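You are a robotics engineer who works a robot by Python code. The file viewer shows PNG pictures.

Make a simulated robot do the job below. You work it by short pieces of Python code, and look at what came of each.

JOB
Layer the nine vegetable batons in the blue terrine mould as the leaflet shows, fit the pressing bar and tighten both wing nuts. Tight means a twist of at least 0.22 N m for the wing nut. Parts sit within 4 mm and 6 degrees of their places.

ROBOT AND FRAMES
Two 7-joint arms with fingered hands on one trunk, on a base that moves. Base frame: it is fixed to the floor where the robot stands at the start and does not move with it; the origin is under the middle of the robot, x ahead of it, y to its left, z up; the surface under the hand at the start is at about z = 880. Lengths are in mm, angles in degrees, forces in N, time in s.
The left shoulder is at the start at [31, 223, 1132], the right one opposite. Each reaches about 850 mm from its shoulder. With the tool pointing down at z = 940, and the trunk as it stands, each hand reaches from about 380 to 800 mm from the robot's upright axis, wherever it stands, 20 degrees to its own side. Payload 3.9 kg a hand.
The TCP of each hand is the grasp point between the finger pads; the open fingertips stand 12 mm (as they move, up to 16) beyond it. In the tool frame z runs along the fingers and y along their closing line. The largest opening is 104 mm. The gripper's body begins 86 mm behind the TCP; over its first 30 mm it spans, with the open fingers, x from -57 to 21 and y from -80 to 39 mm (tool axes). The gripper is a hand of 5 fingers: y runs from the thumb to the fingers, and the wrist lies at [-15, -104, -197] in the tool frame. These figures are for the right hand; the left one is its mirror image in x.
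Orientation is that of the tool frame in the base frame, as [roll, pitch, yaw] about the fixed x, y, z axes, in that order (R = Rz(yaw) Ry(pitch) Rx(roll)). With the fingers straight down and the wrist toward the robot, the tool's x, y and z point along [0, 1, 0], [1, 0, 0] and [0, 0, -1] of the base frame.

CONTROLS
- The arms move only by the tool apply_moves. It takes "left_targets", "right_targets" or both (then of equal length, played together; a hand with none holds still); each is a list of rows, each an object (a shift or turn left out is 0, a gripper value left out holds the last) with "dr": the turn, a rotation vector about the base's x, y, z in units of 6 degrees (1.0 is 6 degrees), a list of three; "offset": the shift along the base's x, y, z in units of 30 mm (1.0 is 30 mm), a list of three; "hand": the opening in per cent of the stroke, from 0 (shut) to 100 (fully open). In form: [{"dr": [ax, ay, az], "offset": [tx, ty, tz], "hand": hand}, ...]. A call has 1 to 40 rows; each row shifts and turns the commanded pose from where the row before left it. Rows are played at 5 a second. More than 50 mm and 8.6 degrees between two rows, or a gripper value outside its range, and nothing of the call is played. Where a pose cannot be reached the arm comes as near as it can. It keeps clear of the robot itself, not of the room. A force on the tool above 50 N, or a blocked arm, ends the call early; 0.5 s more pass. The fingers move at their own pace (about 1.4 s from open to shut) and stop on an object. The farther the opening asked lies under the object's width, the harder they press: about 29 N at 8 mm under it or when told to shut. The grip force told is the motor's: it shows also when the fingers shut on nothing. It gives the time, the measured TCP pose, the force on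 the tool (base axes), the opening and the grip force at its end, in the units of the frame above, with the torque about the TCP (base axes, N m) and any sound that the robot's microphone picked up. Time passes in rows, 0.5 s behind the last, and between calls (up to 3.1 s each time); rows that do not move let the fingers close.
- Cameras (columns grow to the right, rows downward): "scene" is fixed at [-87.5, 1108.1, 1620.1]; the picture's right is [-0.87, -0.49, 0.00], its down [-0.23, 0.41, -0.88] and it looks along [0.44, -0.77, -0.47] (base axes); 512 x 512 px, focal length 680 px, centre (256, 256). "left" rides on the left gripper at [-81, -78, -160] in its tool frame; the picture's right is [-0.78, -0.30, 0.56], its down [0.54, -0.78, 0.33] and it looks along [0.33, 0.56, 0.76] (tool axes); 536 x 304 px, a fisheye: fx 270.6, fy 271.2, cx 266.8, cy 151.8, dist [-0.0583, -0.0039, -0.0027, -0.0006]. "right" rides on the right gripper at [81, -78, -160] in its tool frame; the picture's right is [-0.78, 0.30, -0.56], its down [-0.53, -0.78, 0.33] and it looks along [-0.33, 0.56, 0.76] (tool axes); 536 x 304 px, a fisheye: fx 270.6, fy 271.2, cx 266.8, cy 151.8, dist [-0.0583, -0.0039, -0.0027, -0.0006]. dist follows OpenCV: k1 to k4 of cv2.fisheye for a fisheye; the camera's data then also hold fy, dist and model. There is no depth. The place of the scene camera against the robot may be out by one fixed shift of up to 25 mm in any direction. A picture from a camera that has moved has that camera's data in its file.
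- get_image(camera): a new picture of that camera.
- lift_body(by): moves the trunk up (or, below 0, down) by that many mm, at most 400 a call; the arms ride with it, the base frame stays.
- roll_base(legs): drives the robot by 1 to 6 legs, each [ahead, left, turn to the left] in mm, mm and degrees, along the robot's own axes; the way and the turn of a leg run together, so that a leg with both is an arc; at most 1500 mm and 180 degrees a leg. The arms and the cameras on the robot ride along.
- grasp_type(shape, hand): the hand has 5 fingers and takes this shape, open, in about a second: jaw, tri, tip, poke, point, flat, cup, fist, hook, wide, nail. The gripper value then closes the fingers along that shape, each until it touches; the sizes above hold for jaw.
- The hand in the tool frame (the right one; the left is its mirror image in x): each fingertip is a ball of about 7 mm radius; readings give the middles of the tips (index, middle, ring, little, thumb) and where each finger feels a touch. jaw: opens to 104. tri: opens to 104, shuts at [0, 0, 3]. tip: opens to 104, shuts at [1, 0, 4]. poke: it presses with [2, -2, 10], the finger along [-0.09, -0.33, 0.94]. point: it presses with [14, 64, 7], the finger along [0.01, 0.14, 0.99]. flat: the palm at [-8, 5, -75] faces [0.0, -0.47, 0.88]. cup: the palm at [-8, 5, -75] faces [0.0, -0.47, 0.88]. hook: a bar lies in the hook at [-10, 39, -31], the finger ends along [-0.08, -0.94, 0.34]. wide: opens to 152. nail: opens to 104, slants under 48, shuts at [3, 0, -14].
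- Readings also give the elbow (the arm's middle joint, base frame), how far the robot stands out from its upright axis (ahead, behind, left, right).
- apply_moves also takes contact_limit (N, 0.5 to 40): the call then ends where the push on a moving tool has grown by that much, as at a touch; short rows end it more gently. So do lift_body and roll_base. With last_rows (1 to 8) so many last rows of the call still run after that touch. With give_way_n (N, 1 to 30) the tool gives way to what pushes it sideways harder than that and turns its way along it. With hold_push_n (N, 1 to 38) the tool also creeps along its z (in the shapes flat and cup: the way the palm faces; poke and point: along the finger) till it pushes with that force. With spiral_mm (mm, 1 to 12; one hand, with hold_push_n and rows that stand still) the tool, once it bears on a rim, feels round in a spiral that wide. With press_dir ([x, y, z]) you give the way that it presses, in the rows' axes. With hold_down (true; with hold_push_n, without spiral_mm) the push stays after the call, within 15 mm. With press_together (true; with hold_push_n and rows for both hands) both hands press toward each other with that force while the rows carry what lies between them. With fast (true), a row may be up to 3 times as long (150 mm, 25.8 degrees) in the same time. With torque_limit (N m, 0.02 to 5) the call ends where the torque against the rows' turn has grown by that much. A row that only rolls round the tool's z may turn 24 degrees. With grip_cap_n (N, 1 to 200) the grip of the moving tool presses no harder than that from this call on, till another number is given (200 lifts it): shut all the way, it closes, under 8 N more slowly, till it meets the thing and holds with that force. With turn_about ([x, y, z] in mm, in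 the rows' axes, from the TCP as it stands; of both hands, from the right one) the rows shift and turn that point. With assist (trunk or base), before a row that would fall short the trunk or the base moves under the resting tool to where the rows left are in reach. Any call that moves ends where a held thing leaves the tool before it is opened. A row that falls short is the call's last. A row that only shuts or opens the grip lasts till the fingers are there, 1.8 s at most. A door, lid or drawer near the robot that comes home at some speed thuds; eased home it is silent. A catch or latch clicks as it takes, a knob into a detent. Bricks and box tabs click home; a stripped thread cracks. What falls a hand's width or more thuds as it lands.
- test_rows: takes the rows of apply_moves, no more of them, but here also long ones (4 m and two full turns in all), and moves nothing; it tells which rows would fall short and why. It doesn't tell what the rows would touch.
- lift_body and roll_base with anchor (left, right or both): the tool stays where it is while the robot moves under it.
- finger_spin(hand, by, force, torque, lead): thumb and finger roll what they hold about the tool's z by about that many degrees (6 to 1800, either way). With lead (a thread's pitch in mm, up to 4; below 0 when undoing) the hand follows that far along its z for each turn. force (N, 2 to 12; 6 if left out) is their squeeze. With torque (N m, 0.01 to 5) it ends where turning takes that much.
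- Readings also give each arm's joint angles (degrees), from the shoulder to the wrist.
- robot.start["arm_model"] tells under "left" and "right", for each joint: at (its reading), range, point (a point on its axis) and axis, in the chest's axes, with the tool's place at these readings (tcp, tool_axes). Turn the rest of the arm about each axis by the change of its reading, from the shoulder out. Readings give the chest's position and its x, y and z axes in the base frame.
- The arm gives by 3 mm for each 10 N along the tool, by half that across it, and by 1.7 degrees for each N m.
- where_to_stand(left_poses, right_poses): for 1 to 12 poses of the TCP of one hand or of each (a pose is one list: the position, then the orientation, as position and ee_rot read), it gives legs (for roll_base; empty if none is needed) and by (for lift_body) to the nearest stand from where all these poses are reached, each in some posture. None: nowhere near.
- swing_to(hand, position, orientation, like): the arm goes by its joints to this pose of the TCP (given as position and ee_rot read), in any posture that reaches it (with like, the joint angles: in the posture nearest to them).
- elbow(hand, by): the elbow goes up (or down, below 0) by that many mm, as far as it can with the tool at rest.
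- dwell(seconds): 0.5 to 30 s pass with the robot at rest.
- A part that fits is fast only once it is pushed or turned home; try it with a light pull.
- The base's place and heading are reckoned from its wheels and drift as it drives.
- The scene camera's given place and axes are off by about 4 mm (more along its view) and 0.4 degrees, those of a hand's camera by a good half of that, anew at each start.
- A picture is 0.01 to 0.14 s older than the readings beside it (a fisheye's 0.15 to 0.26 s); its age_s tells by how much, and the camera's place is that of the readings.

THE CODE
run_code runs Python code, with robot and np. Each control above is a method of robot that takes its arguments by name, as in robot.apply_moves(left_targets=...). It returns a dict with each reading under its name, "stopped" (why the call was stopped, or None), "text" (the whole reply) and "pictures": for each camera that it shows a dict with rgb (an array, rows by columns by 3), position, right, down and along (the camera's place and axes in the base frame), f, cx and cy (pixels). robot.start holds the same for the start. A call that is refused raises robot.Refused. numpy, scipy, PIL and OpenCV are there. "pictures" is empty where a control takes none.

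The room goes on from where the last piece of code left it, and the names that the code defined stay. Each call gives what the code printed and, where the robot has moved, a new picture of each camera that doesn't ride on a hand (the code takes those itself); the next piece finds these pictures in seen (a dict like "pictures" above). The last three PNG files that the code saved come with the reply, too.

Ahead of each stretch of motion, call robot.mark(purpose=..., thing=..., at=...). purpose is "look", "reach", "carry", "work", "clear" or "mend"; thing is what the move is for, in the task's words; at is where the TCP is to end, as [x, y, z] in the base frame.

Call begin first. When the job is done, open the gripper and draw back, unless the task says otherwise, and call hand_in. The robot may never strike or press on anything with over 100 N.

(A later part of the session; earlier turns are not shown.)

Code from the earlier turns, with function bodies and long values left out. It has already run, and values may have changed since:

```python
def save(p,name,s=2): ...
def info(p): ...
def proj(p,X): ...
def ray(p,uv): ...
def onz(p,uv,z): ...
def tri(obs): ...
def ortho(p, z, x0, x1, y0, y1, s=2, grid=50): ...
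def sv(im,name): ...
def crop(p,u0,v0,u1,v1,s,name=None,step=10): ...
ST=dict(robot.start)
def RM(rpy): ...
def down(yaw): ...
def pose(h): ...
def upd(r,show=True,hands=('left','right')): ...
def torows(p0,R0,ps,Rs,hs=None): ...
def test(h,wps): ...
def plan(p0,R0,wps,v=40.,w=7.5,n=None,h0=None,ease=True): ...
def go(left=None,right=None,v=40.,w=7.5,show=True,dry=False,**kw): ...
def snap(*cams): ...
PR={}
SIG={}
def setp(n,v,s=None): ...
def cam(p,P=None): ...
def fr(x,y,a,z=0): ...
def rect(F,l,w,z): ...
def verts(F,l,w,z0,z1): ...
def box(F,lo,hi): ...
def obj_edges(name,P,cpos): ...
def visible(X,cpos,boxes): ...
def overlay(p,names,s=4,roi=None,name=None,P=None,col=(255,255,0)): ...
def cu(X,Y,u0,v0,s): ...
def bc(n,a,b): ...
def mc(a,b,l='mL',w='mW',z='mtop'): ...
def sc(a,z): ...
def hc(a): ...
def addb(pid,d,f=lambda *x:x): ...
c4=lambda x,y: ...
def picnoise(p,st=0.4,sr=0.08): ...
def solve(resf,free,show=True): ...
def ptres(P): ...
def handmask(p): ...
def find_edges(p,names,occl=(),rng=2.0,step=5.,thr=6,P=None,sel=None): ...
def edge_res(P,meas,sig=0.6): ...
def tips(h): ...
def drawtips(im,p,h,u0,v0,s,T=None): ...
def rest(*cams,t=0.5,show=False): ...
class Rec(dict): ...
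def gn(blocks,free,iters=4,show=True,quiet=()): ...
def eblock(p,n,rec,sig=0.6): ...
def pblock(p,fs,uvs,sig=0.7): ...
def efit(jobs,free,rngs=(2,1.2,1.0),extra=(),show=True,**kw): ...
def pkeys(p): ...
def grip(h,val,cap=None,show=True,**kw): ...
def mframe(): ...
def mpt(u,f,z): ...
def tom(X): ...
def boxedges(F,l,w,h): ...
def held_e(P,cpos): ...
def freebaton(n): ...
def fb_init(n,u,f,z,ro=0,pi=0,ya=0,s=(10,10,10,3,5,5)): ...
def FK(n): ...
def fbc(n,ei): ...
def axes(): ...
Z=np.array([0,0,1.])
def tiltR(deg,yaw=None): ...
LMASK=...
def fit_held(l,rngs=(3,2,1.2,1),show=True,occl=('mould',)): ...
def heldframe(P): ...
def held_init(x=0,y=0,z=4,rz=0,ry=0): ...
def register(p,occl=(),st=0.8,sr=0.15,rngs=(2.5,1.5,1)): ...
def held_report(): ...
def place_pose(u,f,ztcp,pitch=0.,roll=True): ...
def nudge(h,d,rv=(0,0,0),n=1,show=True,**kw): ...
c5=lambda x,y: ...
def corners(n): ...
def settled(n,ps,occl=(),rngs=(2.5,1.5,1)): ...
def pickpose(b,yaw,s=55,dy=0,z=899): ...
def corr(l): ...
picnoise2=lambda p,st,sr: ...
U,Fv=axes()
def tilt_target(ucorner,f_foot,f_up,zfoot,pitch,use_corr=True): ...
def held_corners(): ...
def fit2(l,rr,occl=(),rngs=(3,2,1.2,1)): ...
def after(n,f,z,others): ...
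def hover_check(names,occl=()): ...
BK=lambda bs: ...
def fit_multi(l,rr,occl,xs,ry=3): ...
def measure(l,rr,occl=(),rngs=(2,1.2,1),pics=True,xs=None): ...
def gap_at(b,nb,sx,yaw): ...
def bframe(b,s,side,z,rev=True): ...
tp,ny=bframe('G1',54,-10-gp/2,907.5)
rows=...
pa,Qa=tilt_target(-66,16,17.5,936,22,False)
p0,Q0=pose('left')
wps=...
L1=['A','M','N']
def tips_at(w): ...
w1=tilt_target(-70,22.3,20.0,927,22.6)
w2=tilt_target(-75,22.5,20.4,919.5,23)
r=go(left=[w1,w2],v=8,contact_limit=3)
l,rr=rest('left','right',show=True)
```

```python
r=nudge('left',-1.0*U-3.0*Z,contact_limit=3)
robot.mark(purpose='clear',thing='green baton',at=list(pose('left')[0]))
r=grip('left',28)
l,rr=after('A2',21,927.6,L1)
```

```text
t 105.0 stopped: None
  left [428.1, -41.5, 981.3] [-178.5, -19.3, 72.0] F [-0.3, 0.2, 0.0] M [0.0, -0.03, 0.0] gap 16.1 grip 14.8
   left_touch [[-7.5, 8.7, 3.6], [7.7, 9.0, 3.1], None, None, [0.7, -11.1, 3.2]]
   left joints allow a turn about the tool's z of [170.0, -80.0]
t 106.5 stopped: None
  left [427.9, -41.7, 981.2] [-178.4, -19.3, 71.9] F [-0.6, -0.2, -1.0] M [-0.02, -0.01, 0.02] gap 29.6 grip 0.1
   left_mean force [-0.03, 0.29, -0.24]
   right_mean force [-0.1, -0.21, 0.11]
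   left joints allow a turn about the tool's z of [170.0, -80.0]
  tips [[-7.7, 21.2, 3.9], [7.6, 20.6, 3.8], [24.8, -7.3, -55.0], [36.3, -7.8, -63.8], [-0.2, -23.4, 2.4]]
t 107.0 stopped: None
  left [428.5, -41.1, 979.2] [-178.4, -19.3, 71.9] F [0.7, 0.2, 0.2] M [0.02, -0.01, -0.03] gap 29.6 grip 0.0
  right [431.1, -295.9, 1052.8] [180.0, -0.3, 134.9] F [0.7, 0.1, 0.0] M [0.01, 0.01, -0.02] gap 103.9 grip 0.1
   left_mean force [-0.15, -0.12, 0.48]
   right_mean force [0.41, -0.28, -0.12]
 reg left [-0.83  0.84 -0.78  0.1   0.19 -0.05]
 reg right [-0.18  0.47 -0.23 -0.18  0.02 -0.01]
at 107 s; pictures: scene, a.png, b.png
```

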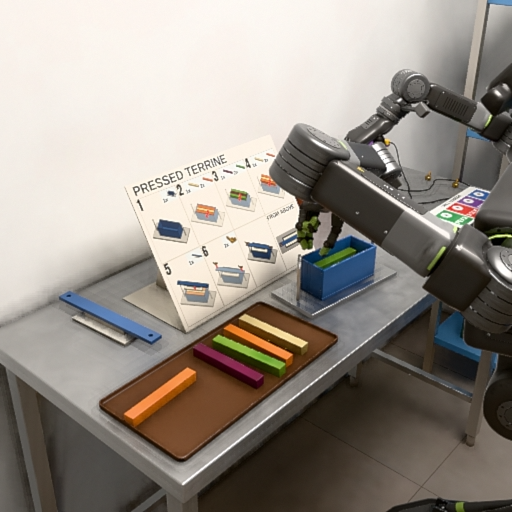

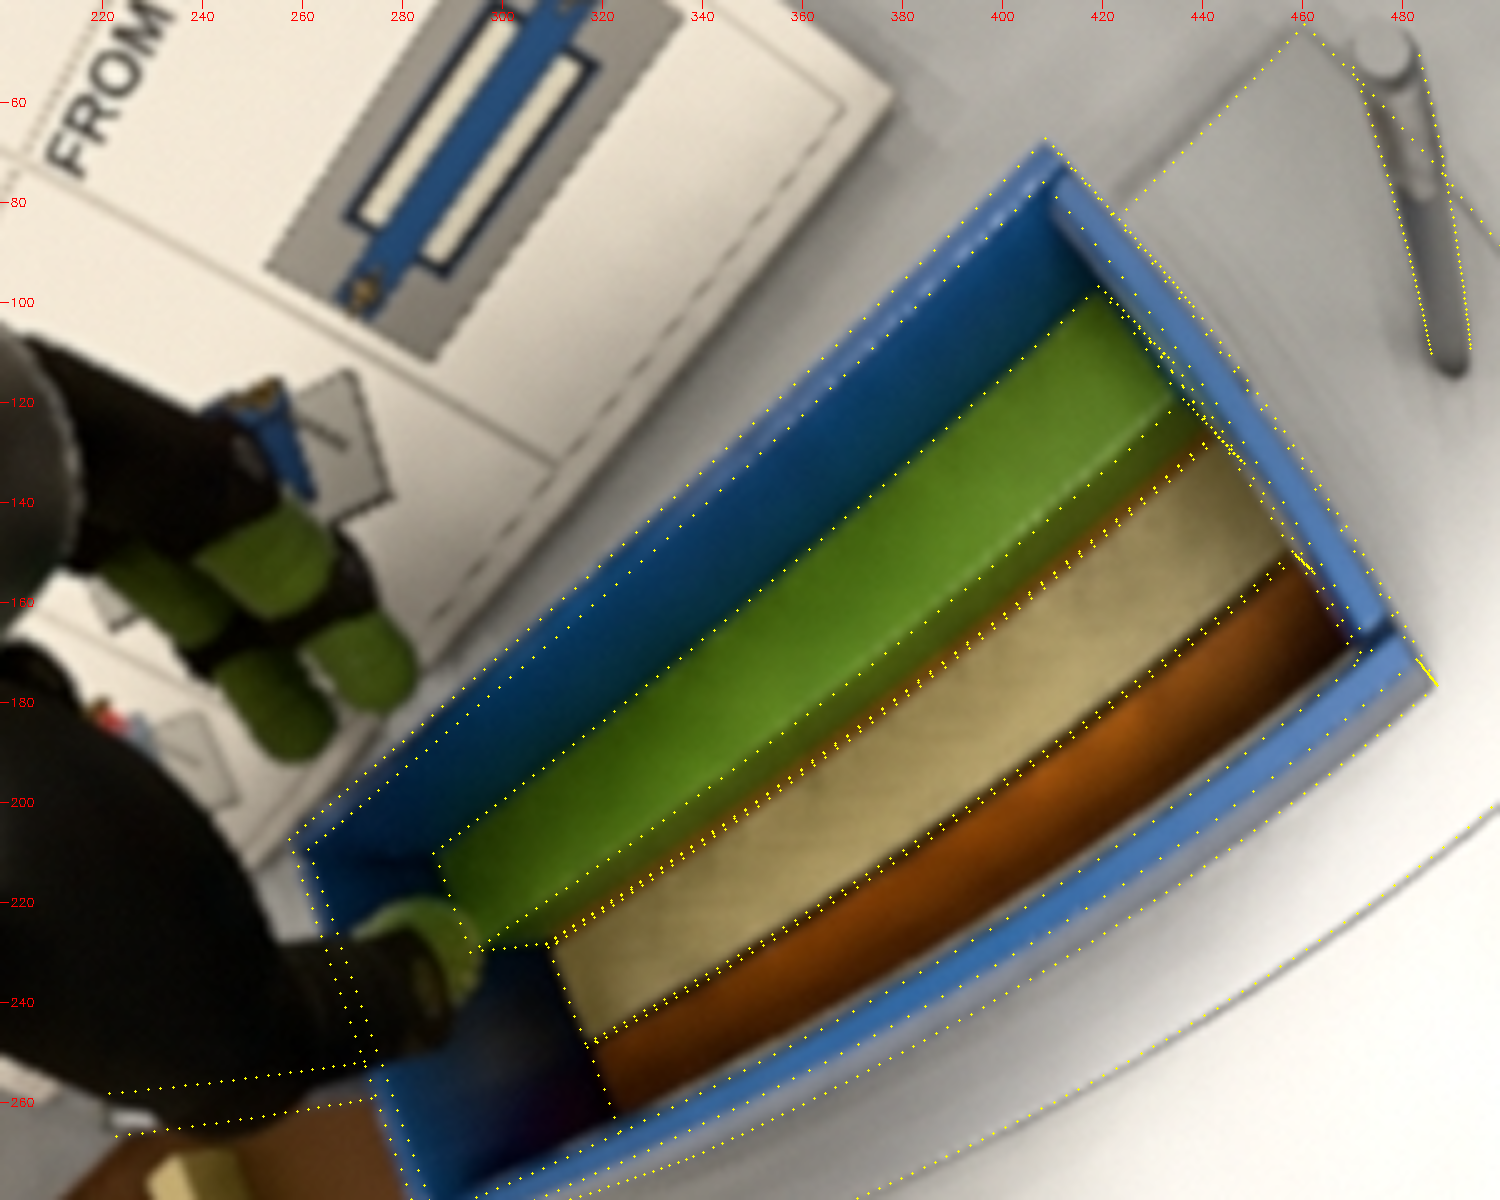

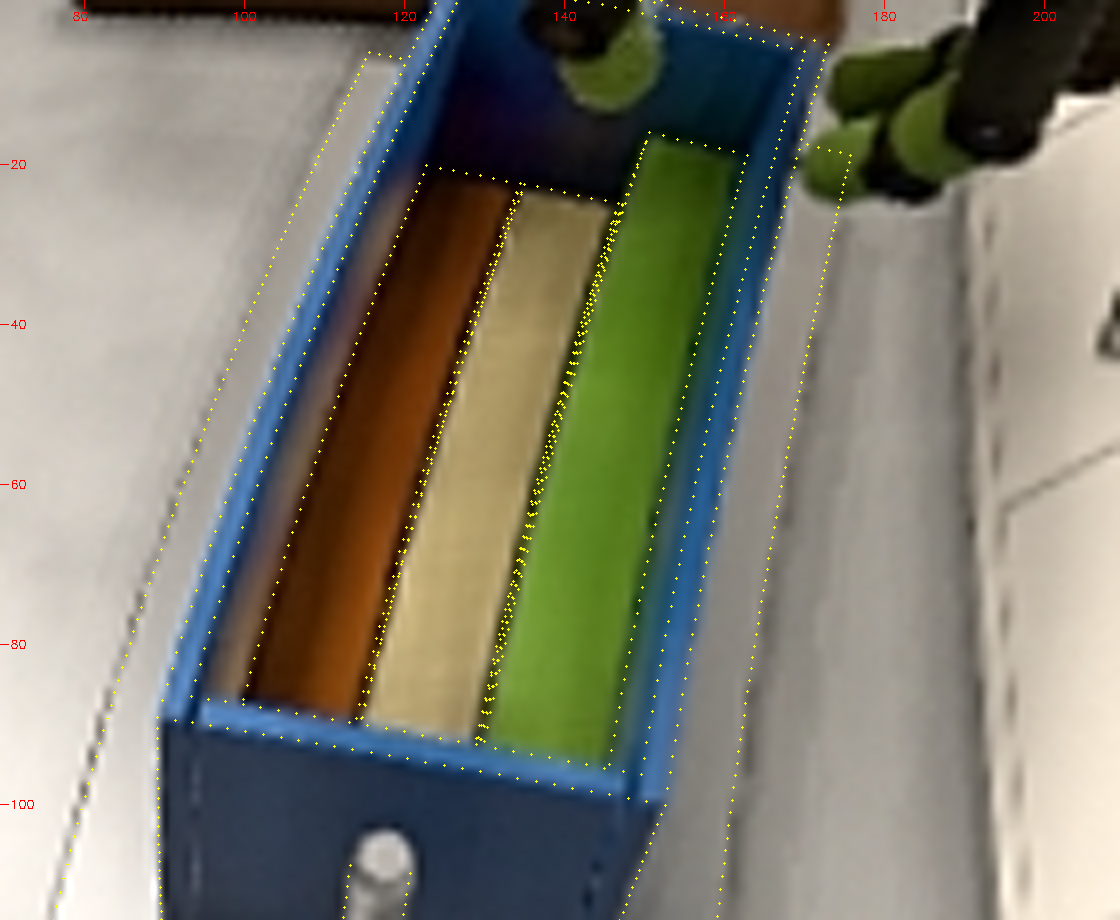

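```python
def refit_tray(names):
    s=snap('scene')
    for k in BK(names): SIG[k]=(PR[k],4)
    efit([(s,names)],BK(names),rngs=(3,2,1.2,1),step=4.); return s
s=refit_tray(['O2','P','G2','O4','Y1'])
yaw=PR['P_a']+180; print('gap',gap_at('P','G2',54,yaw))
g,Qg=pickpose('P',yaw,54,0.3,899.5); g=g-np.array([2,0,0.5]); print(g)
p0,Q0=pose('left')
robot.mark(purpose='reach',thing='purple baton',at=list(g))
wps=[(p0+[0,0,48],tiltR(12),29),([410,90,1040],down(100)),(g+[0,-35,90],down(152)),(g+[0,0,34],Qg),(g+[0,0,12],Qg),(g,Qg)]
def go_pick(wps):
    # flowing approach; the last 34 mm in short rows
    ps,Rs,hs=plan(*pose('left'),wps[:-2],45,7.5)
    g,Qg=wps[-1][:2]
    for dz in(20,9,2,0): ps.append(g+[0,0,dz]); Rs.append(Qg); hs.append(None)
    return upd(robot.apply_moves(left_targets=torows(*pose('left'),ps,Rs,hs)),hands=('left',))
r=go_pick(wps)
def pinch():
    assert np.linalg.norm(ST['left_force'])<2.5
    r=grip('left',0,15)
    assert 12<r['left_finger_gap']<19 and all(r['left_touch'][i] is not None for i in(0,1,4)) and abs(r['left_force'][2])<2.2 and abs(r['left_mean force'][2])<1.2
pinch()
held_init(-54,-0.5,4,0,3.5)
pa,Qa=tilt_target(-66,-4,-1.5,943,22,False); print(tom(pa),Qa.as_euler('xyz',degrees=True))
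p0,Q0=pose('left')
robot.mark(purpose='carry',thing='purple baton',at=list(mpt(45,0,975)))
wps=[(p0+[0,0,45],Q0),([385,250,1020],down(140)),([400,120,1052],down(95)),(mpt(75,-3,1046),tiltR(4,73)),(pa+[0,0,16],tiltR(13)),(pa,Qa)]
r=go(left=wps,w=7)
l,rr=rest('left','right',show=True)
measure(l,rr,L1+['A2'],xs=(-51,-54,-57))
```

```text
n 415 med 0.101 O2_x=490.18±0.17 O2_y=418.95±0.39 O2_a=82.60±0.22 P_x=439.67±0.57 P_y=293.38±0.20 P_a=-9.82±0.24 G2_x=422.80±0.44 G2_y=250.41±0.19 G2_a=-6.03±0.25 O4_x=423.90±0.48 O4_y=214.33±0.21 O4_a=-10.71±0.26 Y1_x=416.67±0.50 Y1_y=169.31±0.22 Y1_a=-9.62±0.28
gap 28.078162766961633
[384.51 302.89 899.  ]
t 111.7 stopped: None
  left [384.1, 302.9, 901.9] [-179.9, -0.3, 170.1] F [0.1, -0.3, 0.5] M [0.0, 0.0, -0.02] gap 30.5 grip 0.0
   left joints allow a turn about the tool's z of [310.0, -20.0]
t 112.8 stopped: None
  left [384.2, 303.2, 901.9] [-179.9, -0.2, 170.1] F [-0.4, 0.1, 0.6] M [-0.01, 0.02, 0.01] gap 16.8 grip 14.9
   left_mean force [0.15, 0.17, 0.18]
   left_touch [[-9.1, 9.4, 3.5], [9.4, 9.1, 3.2], None, None, [0.4, -11.4, 2.0]]
   right_mean force [0.02, -0.19, -0.18]
   left joints allow a turn about the tool's z of [310.0, -20.0]
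  tips [[-8.1, 13.5, 4.7], [8.2, 14.1, 2.9], [25.1, -7.1, -57.9], [36.0, -8.2, -64.7], [-0.3, -16.9, 2.7]]
[  56.07   -1.37 1004.39] [180.   -18.5   70.02]
t 117.2 stopped: None
  left [411.5, -25.3, 1004.1] [179.8, -18.2, 70.3] F [0.1, -0.2, 0.0] M [-0.02, -0.04, 0.03] gap 15.5 grip 14.5
   left_touch [[-8.2, 8.7, 4.8], [9.3, 8.4, 3.8], None, None, [-0.2, -10.2, 3.2]]
   left joints allow a turn about the tool's z of [180.0, -90.0]
t 117.7 stopped: None
  left [411.0, -25.7, 1004.2] [179.8, -18.3, 70.1] F [-0.3, 0.6, -0.7] M [0.0, 0.01, -0.03] gap 15.5 grip 14.8
  right [431.0, -295.9, 1052.8] [180.0, -0.3, 134.9] F [0.2, 0.7, -0.2] M [0.03, 0.01, -0.01] gap 103.9 grip 0.0
   left_mean force [0.14, -0.15, -0.43]
   left_touch [[-8.2, 9.4, 3.9], [9.1, 8.6, 4.2], None, None, [-0.1, -11.4, 3.3]]
   right_mean force [0.12, -0.31, -0.06]
 reg left [ 0.13  0.66 -0.53  0.16  0.04  0.04]
 reg right [-0.34  0.23 -0.3  -0.21  0.06 -0.07]
 tcp corr (u,f,z) [-0.28 -0.43  0.07]
n 156 med 0.205 h_x=-53.17±0.15 h_y=-0.36±0.26 h_z=5.53±0.53 h_rx=2.26±0.51 h_ry=3.46±0.34 h_rz=-1.70±0.17
 held centre(u,f,z) [  6.56  -0.85 979.34] ends [  76.23   -1.68 1007.09] [-63.11  -0.02 951.59] roll(far side up) -1.3
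  foot: top corner u -66.8, bottom edge u -59.4 z 942.3, f -0.3 | upper: bottom edge u 79.9 z 997.8 f -2.0
at 118 s; pictures: scene, a.png, b.png
```

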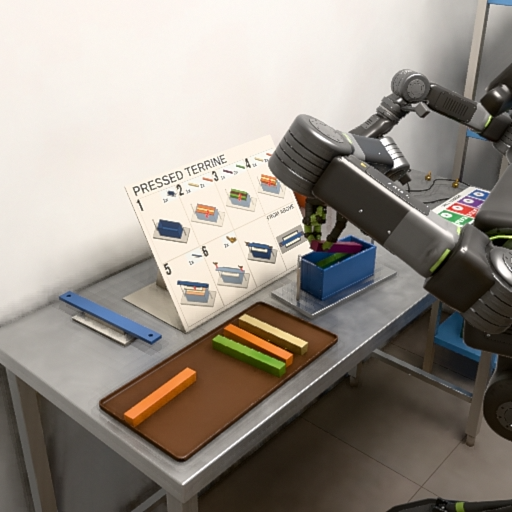

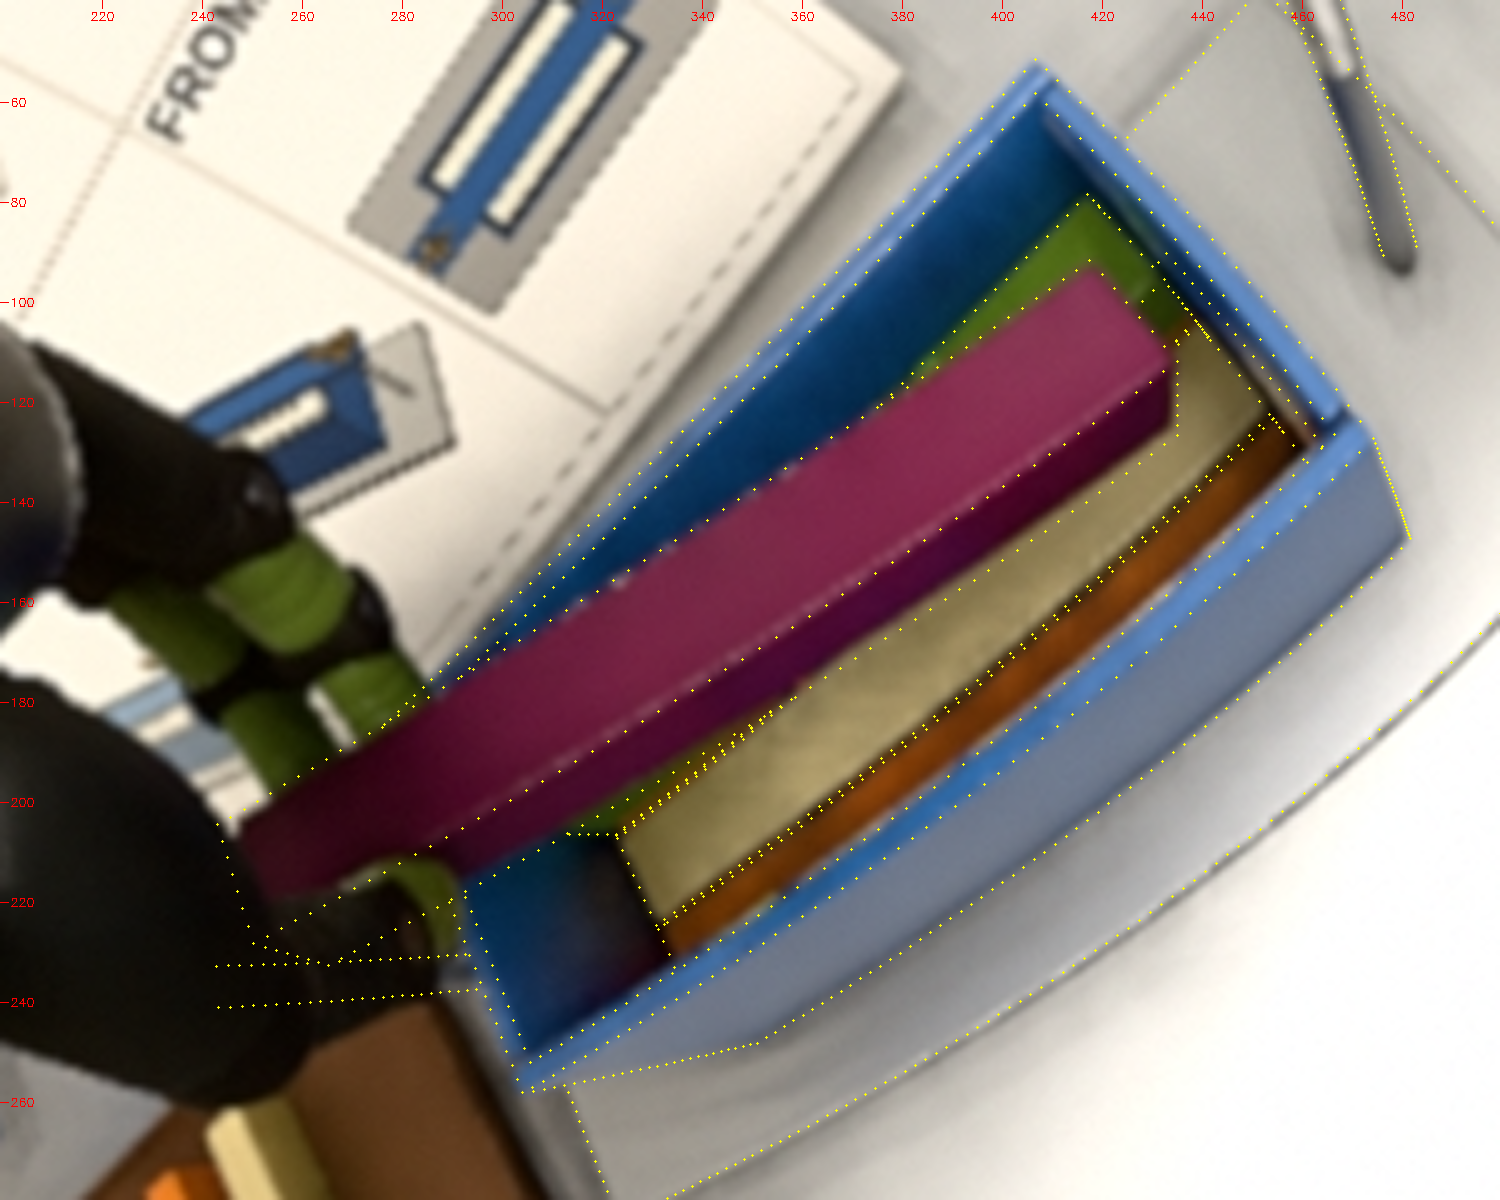

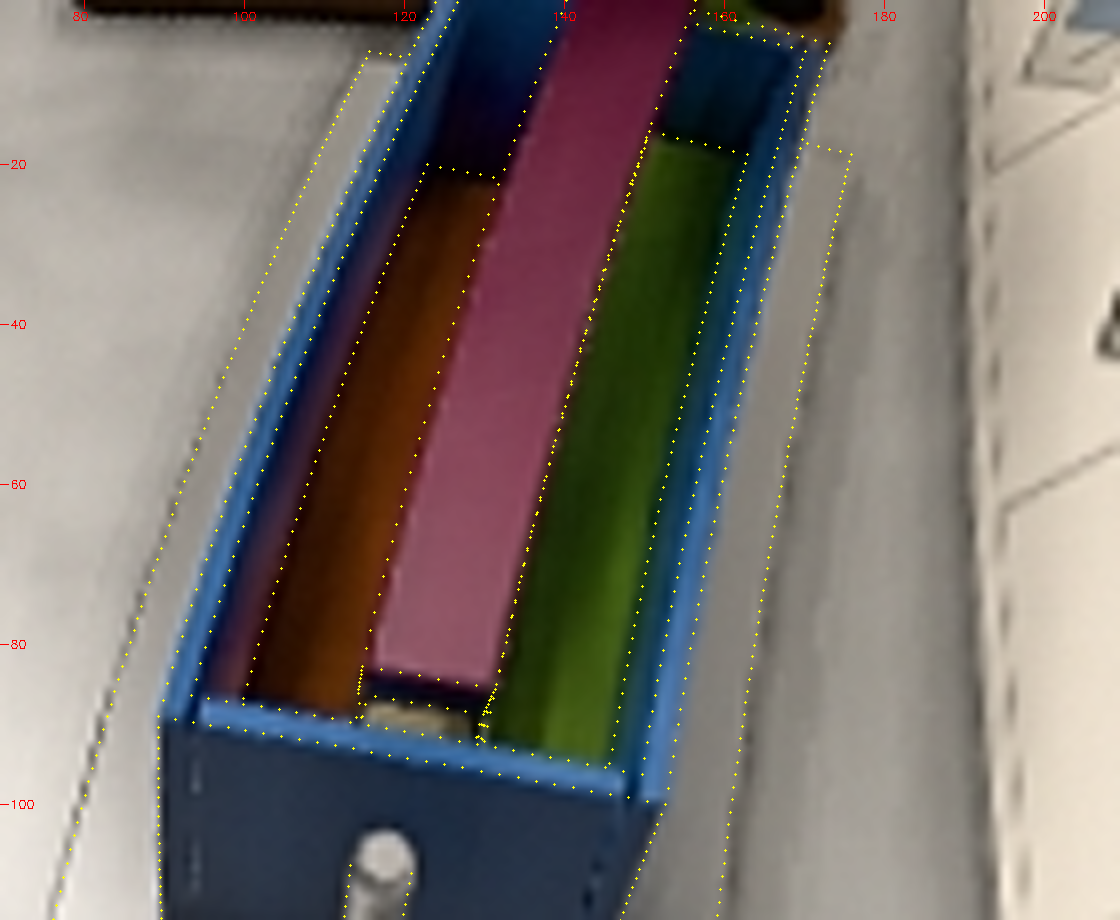

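```python
w1=tilt_target(-69,-2.8,-1.5,934,21); w2=tilt_target(-71,-2,-0.5,924,20); w3=tilt_target(-72,1.8,0.3,921,19.7); w4=tilt_target(-75,1.8,0.3,919.5,19.5)
print(tom(w4[0]),tips_at(w4))
robot.mark(purpose='carry',thing='purple baton',at=list(w4[0]))
r=go(left=[w1,w2,w3,w4],v=8,contact_limit=3)
l,rr=rest('left','right',show=True)
measure(l,rr,L1+['A2'],rngs=(4,3,2,1.2,1))
```

```text
[ 47.89   1.1  976.96] [[ 41.13  15.89 971.27]
 [ 57.13  14.29 975.83]
 [ 48.81 -15.7  973.82]]
t 119.5 stopped: None
  left [410.0, -30.7, 976.1] [178.5, -16.4, 70.1] F [-0.1, -0.1, -0.8] M [0.03, -0.01, -0.04] gap 15.4 grip 14.9
   left_touch [[-8.0, 9.3, 4.7], [9.9, 9.1, 4.1], None, None, [-0.1, -11.2, 2.5]]
   left joints allow a turn about the tool's z of [200.0, -110.0]
t 120.0 stopped: None
  left [410.3, -30.8, 975.8] [178.5, -16.4, 70.1] F [0.2, 0.2, -0.5] M [0.04, -0.03, 0.04] gap 15.4 grip 15.5
  right [431.0, -295.8, 1052.8] [180.0, -0.3, 134.9] F [-0.4, -0.3, 0.5] M [0.01, 0.01, 0.01] gap 103.9 grip 0.0
   left_mean force [0.02, 0.4, -0.48]
   left_touch [[-8.8, 8.7, 3.9], [8.8, 8.5, 4.2], None, None, [-0.2, -11.2, 3.5]]
   right_mean force [0.12, -0.07, -0.05]
 reg left [ 0.29  0.69  1.73  0.16 -0.11 -0.05]
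 reg right [-0.27  0.21 -0.19 -0.22  0.05 -0.05]
 tcp corr (u,f,z) [ 1.08  0.99 -1.14]
n 189 med 0.149 h_x=-55.55±0.21 h_y=0.40±0.16 h_z=5.17±0.41 h_rx=-1.79±0.25 h_ry=2.49±0.34 h_rz=-0.80±0.12
 held centre(u,f,z) [ -0.6    1.84 951.76] ends [ 70.37   1.85 976.01] [-71.57   1.83 927.51] roll(far side up) 3.6
  foot: top corner u -74.8, bottom edge u -68.3 z 918.0, f 2.5 | upper: bottom edge u 73.6 z 966.5 f 2.5
at 120 s; pictures: scene, a.png, b.png
```

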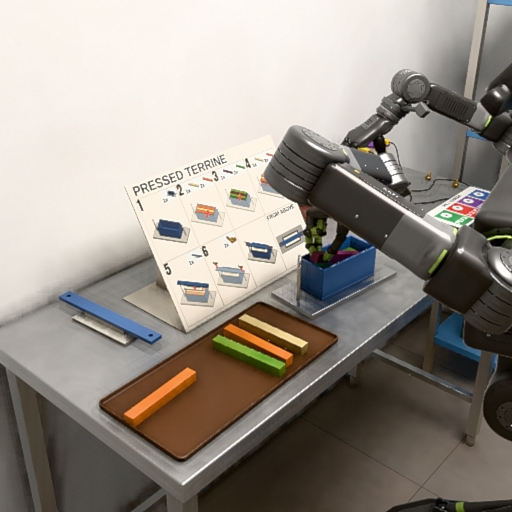

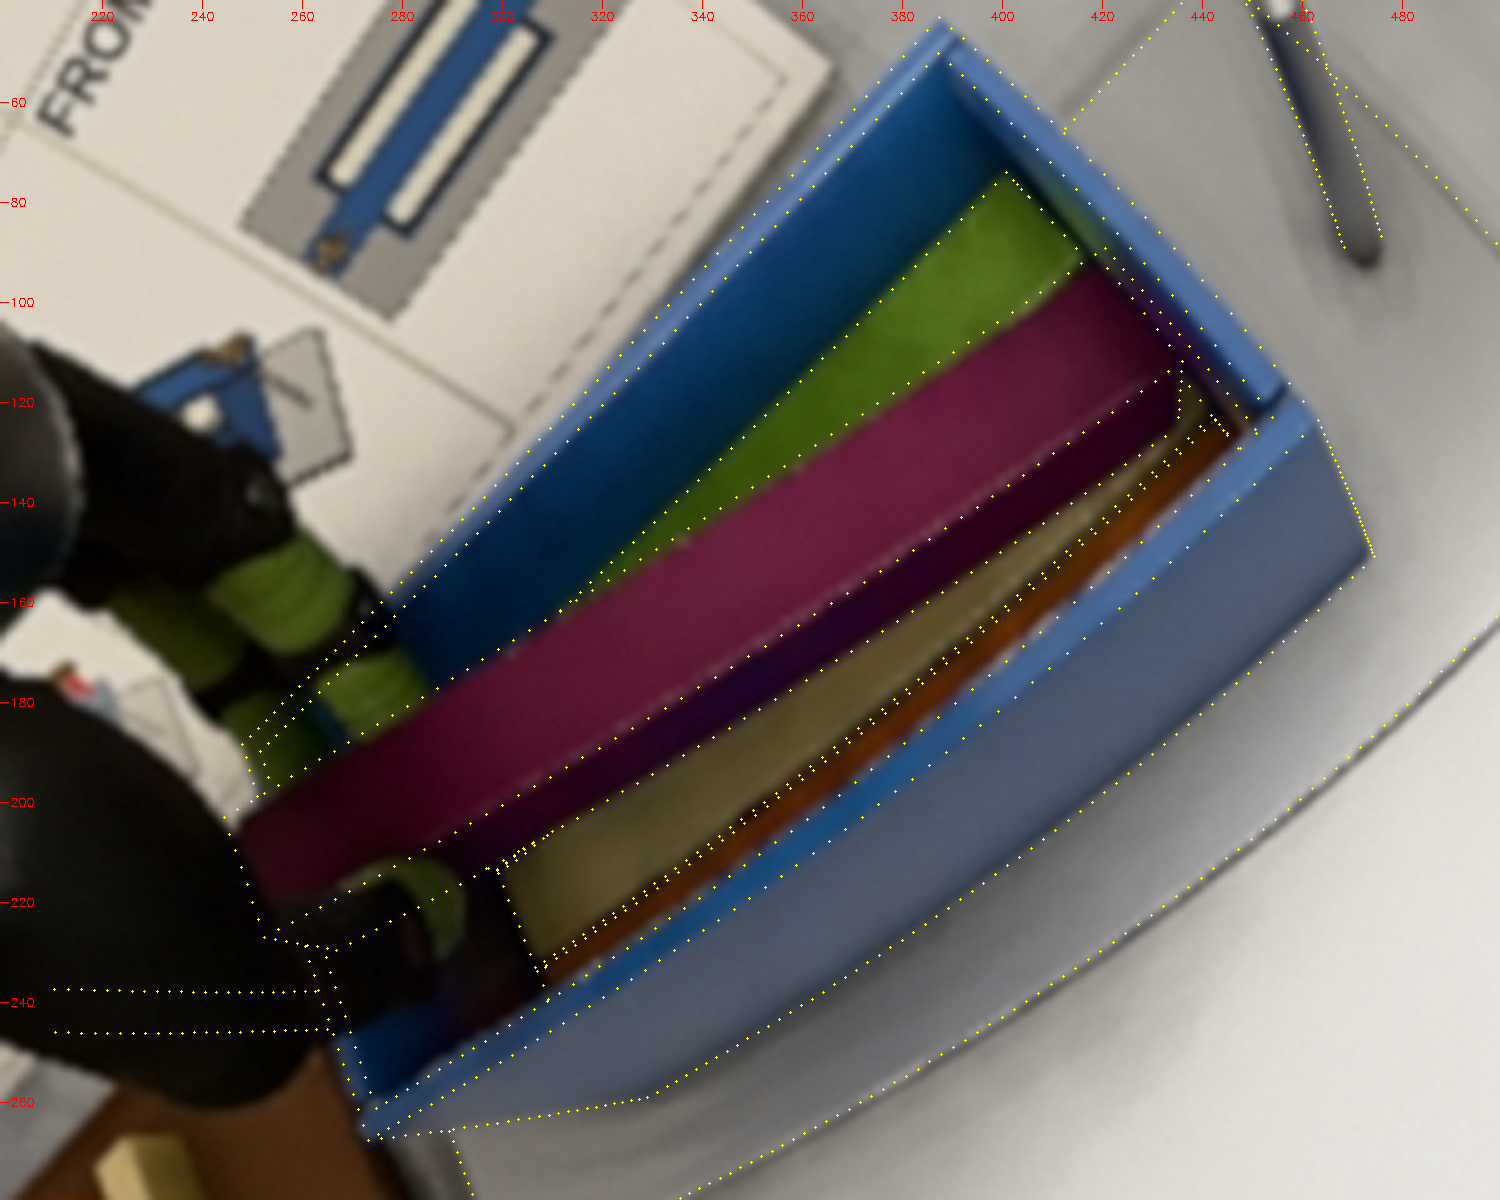

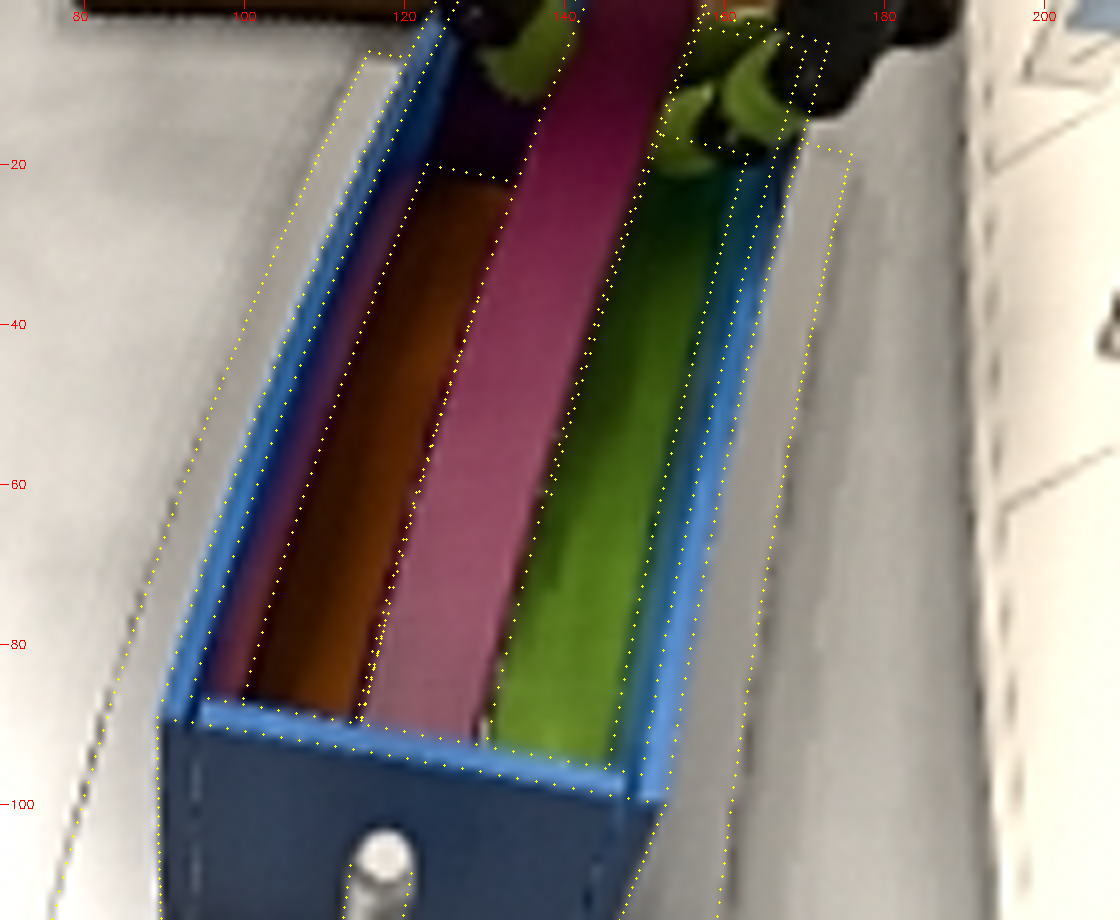

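```python
robot.mark(purpose='clear',thing='purple baton',at=list(pose('left')[0]))
r=grip('left',28)
l,rr=after('M2',0.8,927.6,L1+['A2'])
```

```text
t 121.5 stopped: None
  left [410.4, -30.9, 976.1] [178.3, -16.4, 70.1] F [0.2, 1.0, 0.5] M [-0.03, -0.01, 0.01] gap 29.1 grip 0.0
   left_mean force [-0.09, 0.23, -0.34]
   right_mean force [-0.09, 0.08, 0.13]
   left joints allow a turn about the tool's z of [200.0, -110.0]
  tips [[-8.3, 20.6, 3.8], [9.3, 22.4, 4.1], [25.1, -6.8, -57.9], [35.7, -7.8, -61.5], [0.5, -22.4, 3.1]]
t 122.1 stopped: None
  left [410.4, -30.9, 976.1] [178.3, -16.4, 70.1] F [0.3, 0.1, 0.4] M [0.02, -0.03, 0.02] gap 29.1 grip 0.1
  right [431.0, -295.9, 1052.8] [180.0, -0.3, 134.9] F [-0.5, 0.7, -0.5] M [0.02, -0.03, -0.01] gap 103.9 grip 0.0
   left_mean force [-0.1, 0.1, -0.07]
   right_mean force [0.07, 0.28, -0.43]
 reg left [ 0.3   0.67  1.58  0.18 -0.16 -0.05]
 reg right [-0.22  0.16 -0.26 -0.22  0.04 -0.06]
at 122 s; pictures: scene, a.png, b.png
```

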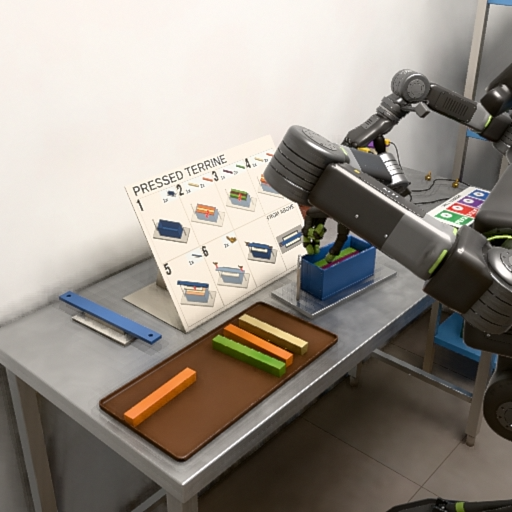

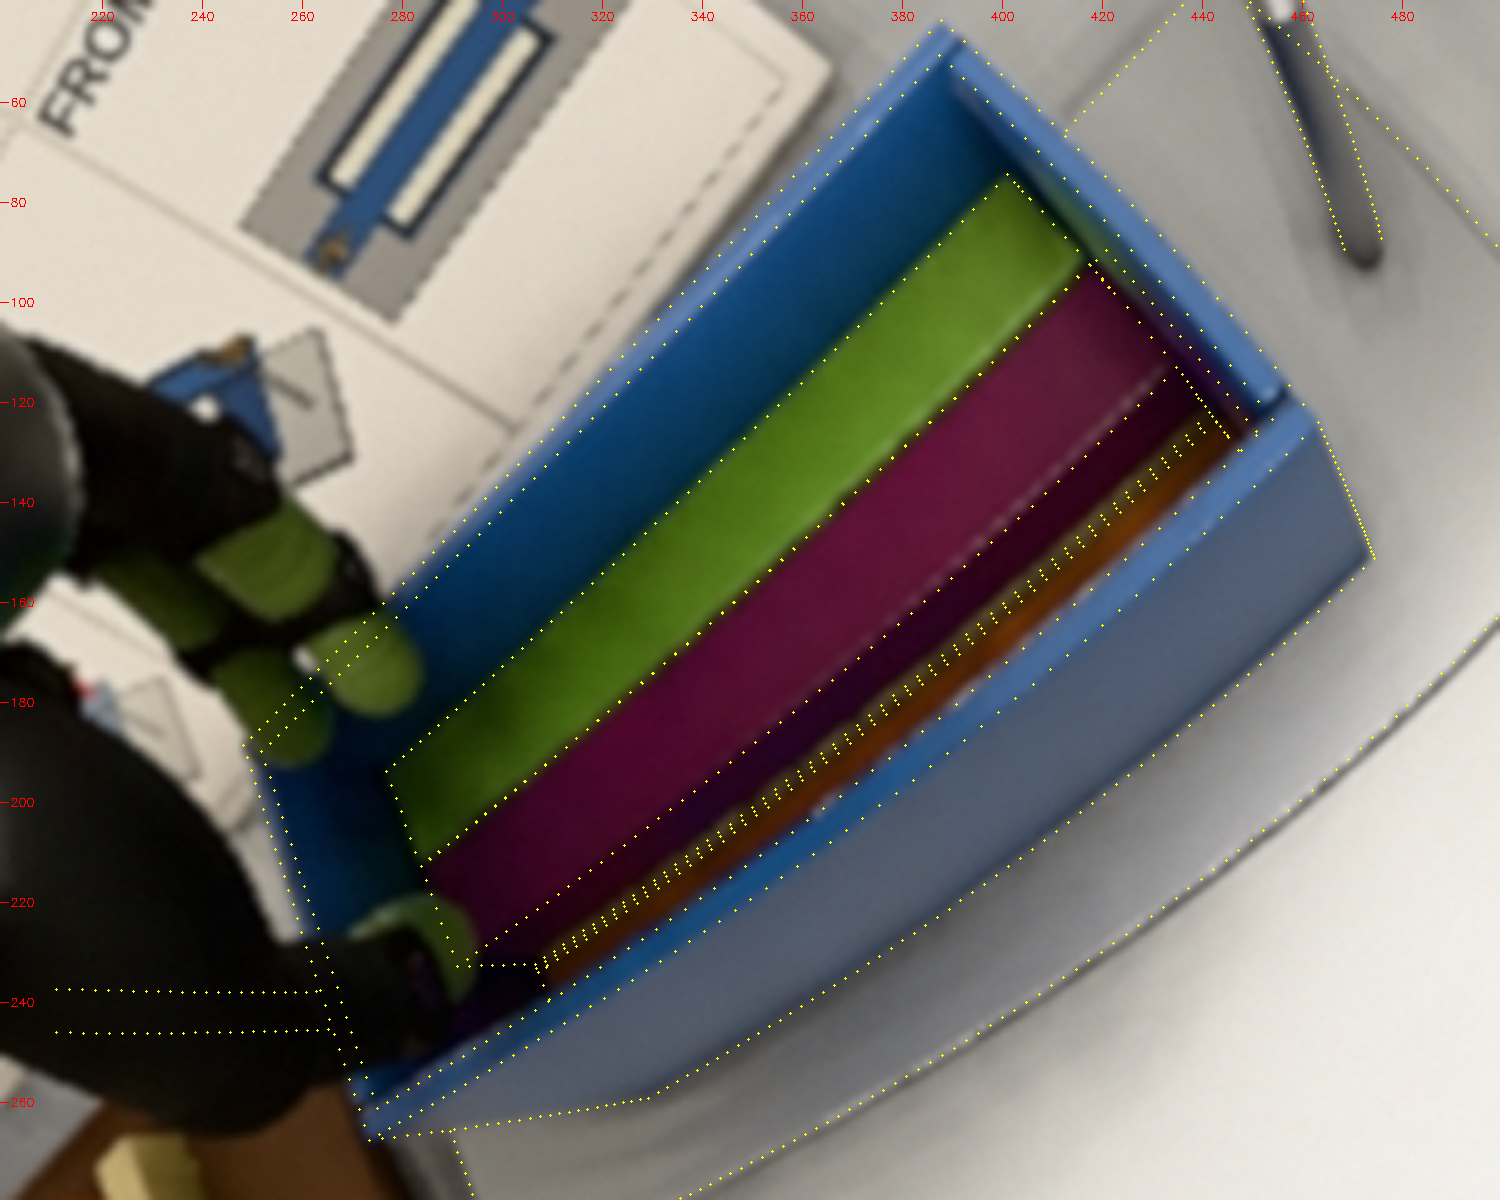

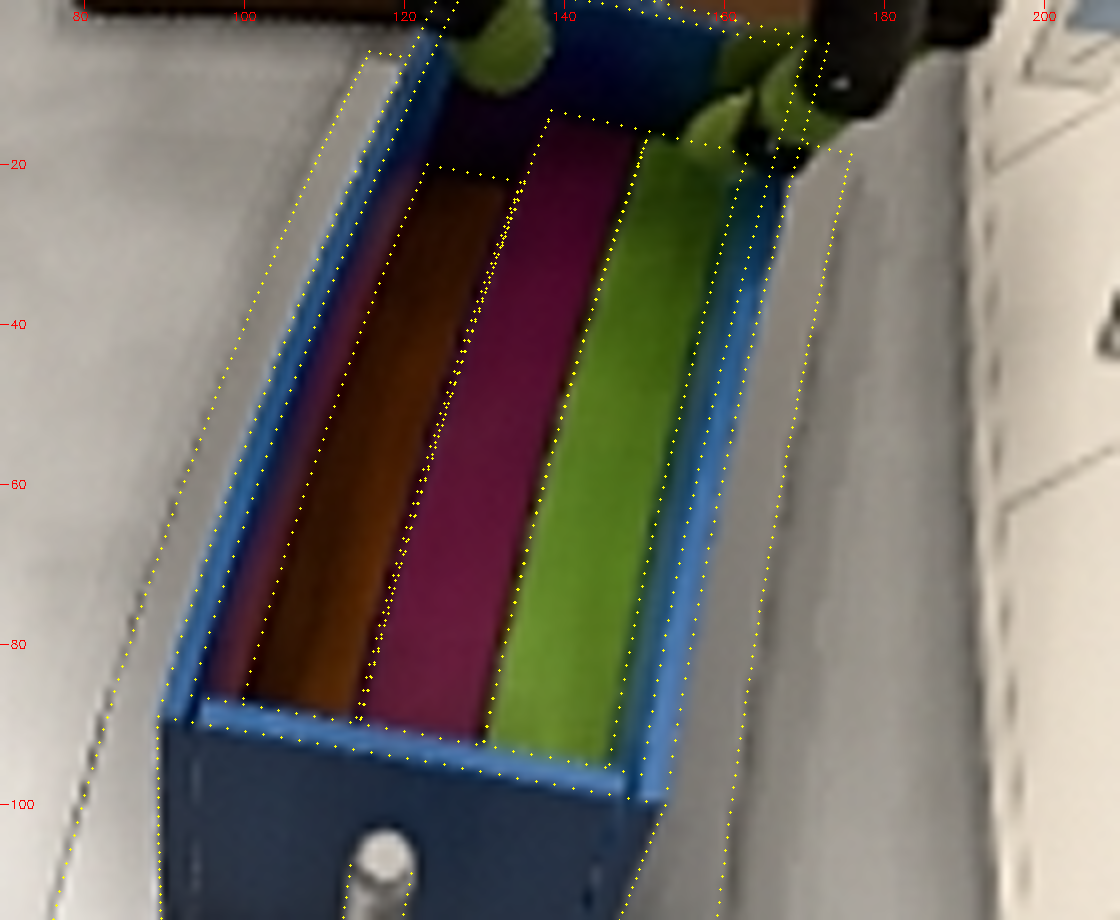

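```python
s=snap('scene')
sv(__import__('PIL.Image').Image.fromarray(s['rgb']).resize((1024,1024),3),'a.png') if False else None
from PIL import Image
Image.fromarray(s['rgb']).resize((1024,1024),Image.BICUBIC).save('a.png')
print({k:v for k,v in ST.items() if 'left' in k})
```

```text
{'left_position': [410.4, -30.9, 976.1], 'left_ee_rot': [178.3, -16.4, 70.1], 'left_force': [0.3, 0.1, 0.4], 'left_moment': [0.02, -0.03, 0.02], 'left_finger_gap': 29.1, 'left_gripper_force': 0.1, 'left_shape': 'tri', 'left_fingertips': [[-8.3, 20.6, 3.8], [9.3, 22.4, 4.1], [25.5, -6.7, -55.5], [35.7, -7.8, -61.5], [0.5, -22.4, 3.1]], 'left_joint angles': [120.6, 8.4, -106.6, 116.7, 67.8, -80.2, 86.8], 'left_elbow': [325.5, 248.0, 1273.8], 'trunk travel left (down, up)': [-251.0, 140.0], "left joints allow a turn about the tool's z of": [200.0, -110.0], 'left_mean force': [-0.1, 0.1, -0.07], 'left_touch': [[-8.8, 8.7, 3.9], [8.8, 8.5, 4.2], None, None, [-0.2, -11.2, 3.5]], 'stopped in row 16 (left hand)': 'the held thing left the tool; the commanded pose is now the measured one', 'stopped in row 5 (left hand)': "the force on the tool changed by as much as was asked; the commanded pose now lies on the row's line, as far along as the tool got"}
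at 122 s; pictures: a.png
```

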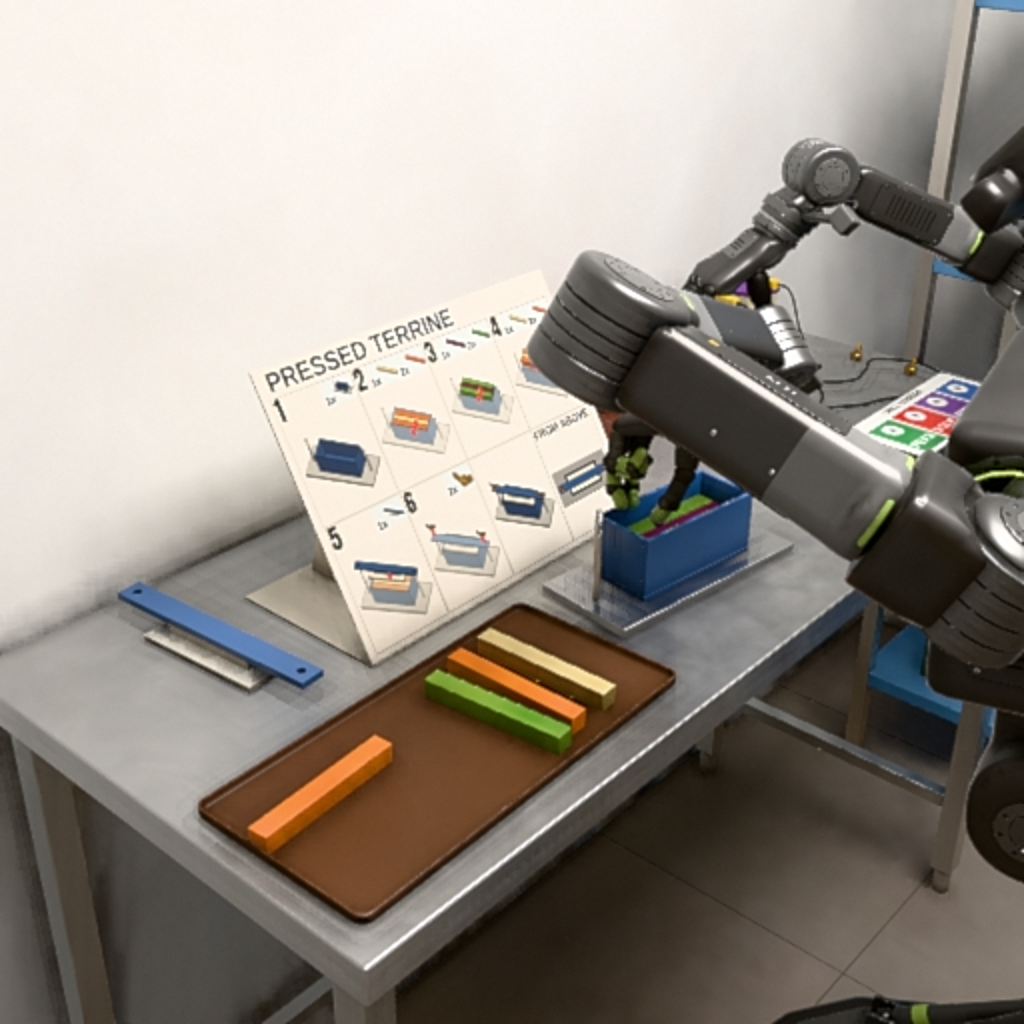

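```python
s=refit_tray(['O2','G2','O4','Y1'])
print([(b,round(PR[b+'_x'],1),round(PR[b+'_y'],1),round(PR[b+'_a'],1)) for b in ['O2','G2','O4','Y1']])
yaw=PR['G2_a']+180; gp=gap_at('G2','O4',54,yaw); print('gap',gp)
g,Qg=pickpose('G2',yaw,54,22-10-gp/2,899.5); Qg=down(yaw-2); g=g-np.array([2,0,0.5]); print(g)
p0,Q0=pose('left')
robot.mark(purpose='reach',thing='green baton',at=list(g))
wps=[(p0+[0,0,50],tiltR(12),28),([410,90,1040],down(100)),(g+[0,-35,90],down(152)),(g+[0,0,26],Qg)]
r=go(left=wps,v=45)
print(r['left_joint angles'],r['left_elbow'],r['left_fingertips'])
l=hover_check(['G2','O4','Y1','O2'])
```

```text
n 336 med 0.1 O2_x=490.18±0.17 O2_y=419.00±0.39 O2_a=82.57±0.22 G2_x=422.79±0.44 G2_y=250.38±0.19 G2_a=-5.98±0.25 O4_x=423.84±0.48 O4_y=214.32±0.21 O4_a=-10.71±0.26 Y1_x=416.68±0.50 Y1_y=169.28±0.22 Y1_a=-9.64±0.28
[('O2', 490.2, 419.0, 82.6), ('G2', 422.8, 250.4, -6.0), ('O4', 423.8, 214.3, -10.7), ('Y1', 416.7, 169.3, -9.6)]
gap 10.785076405175364
[367.77 262.58 899.  ]
t 125.8 stopped: None
  left [367.5, 262.1, 924.4] [-179.9, 0.2, 171.8] F [1.0, 0.5, -0.1] M [0.01, 0.01, 0.03] gap 29.1 grip 0.1
   left joints allow a turn about the tool's z of [60.0, -20.0]
[120.9, 42.3, -123.6, 128.1, 85.1, -101.6, 161.6] [258.5, 429.8, 1241.1] [[-8.3, 20.6, 3.8], [9.3, 22.4, 4.1], [25.5, -6.7, -55.5], [35.7, -7.8, -61.5], [0.5, -22.4, 3.1]]
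corr (array([ 2.15, -0.07,  0.18]), array([ 0.08, -0.15, -0.07]))
at 126 s; pictures: scene, a.png
```

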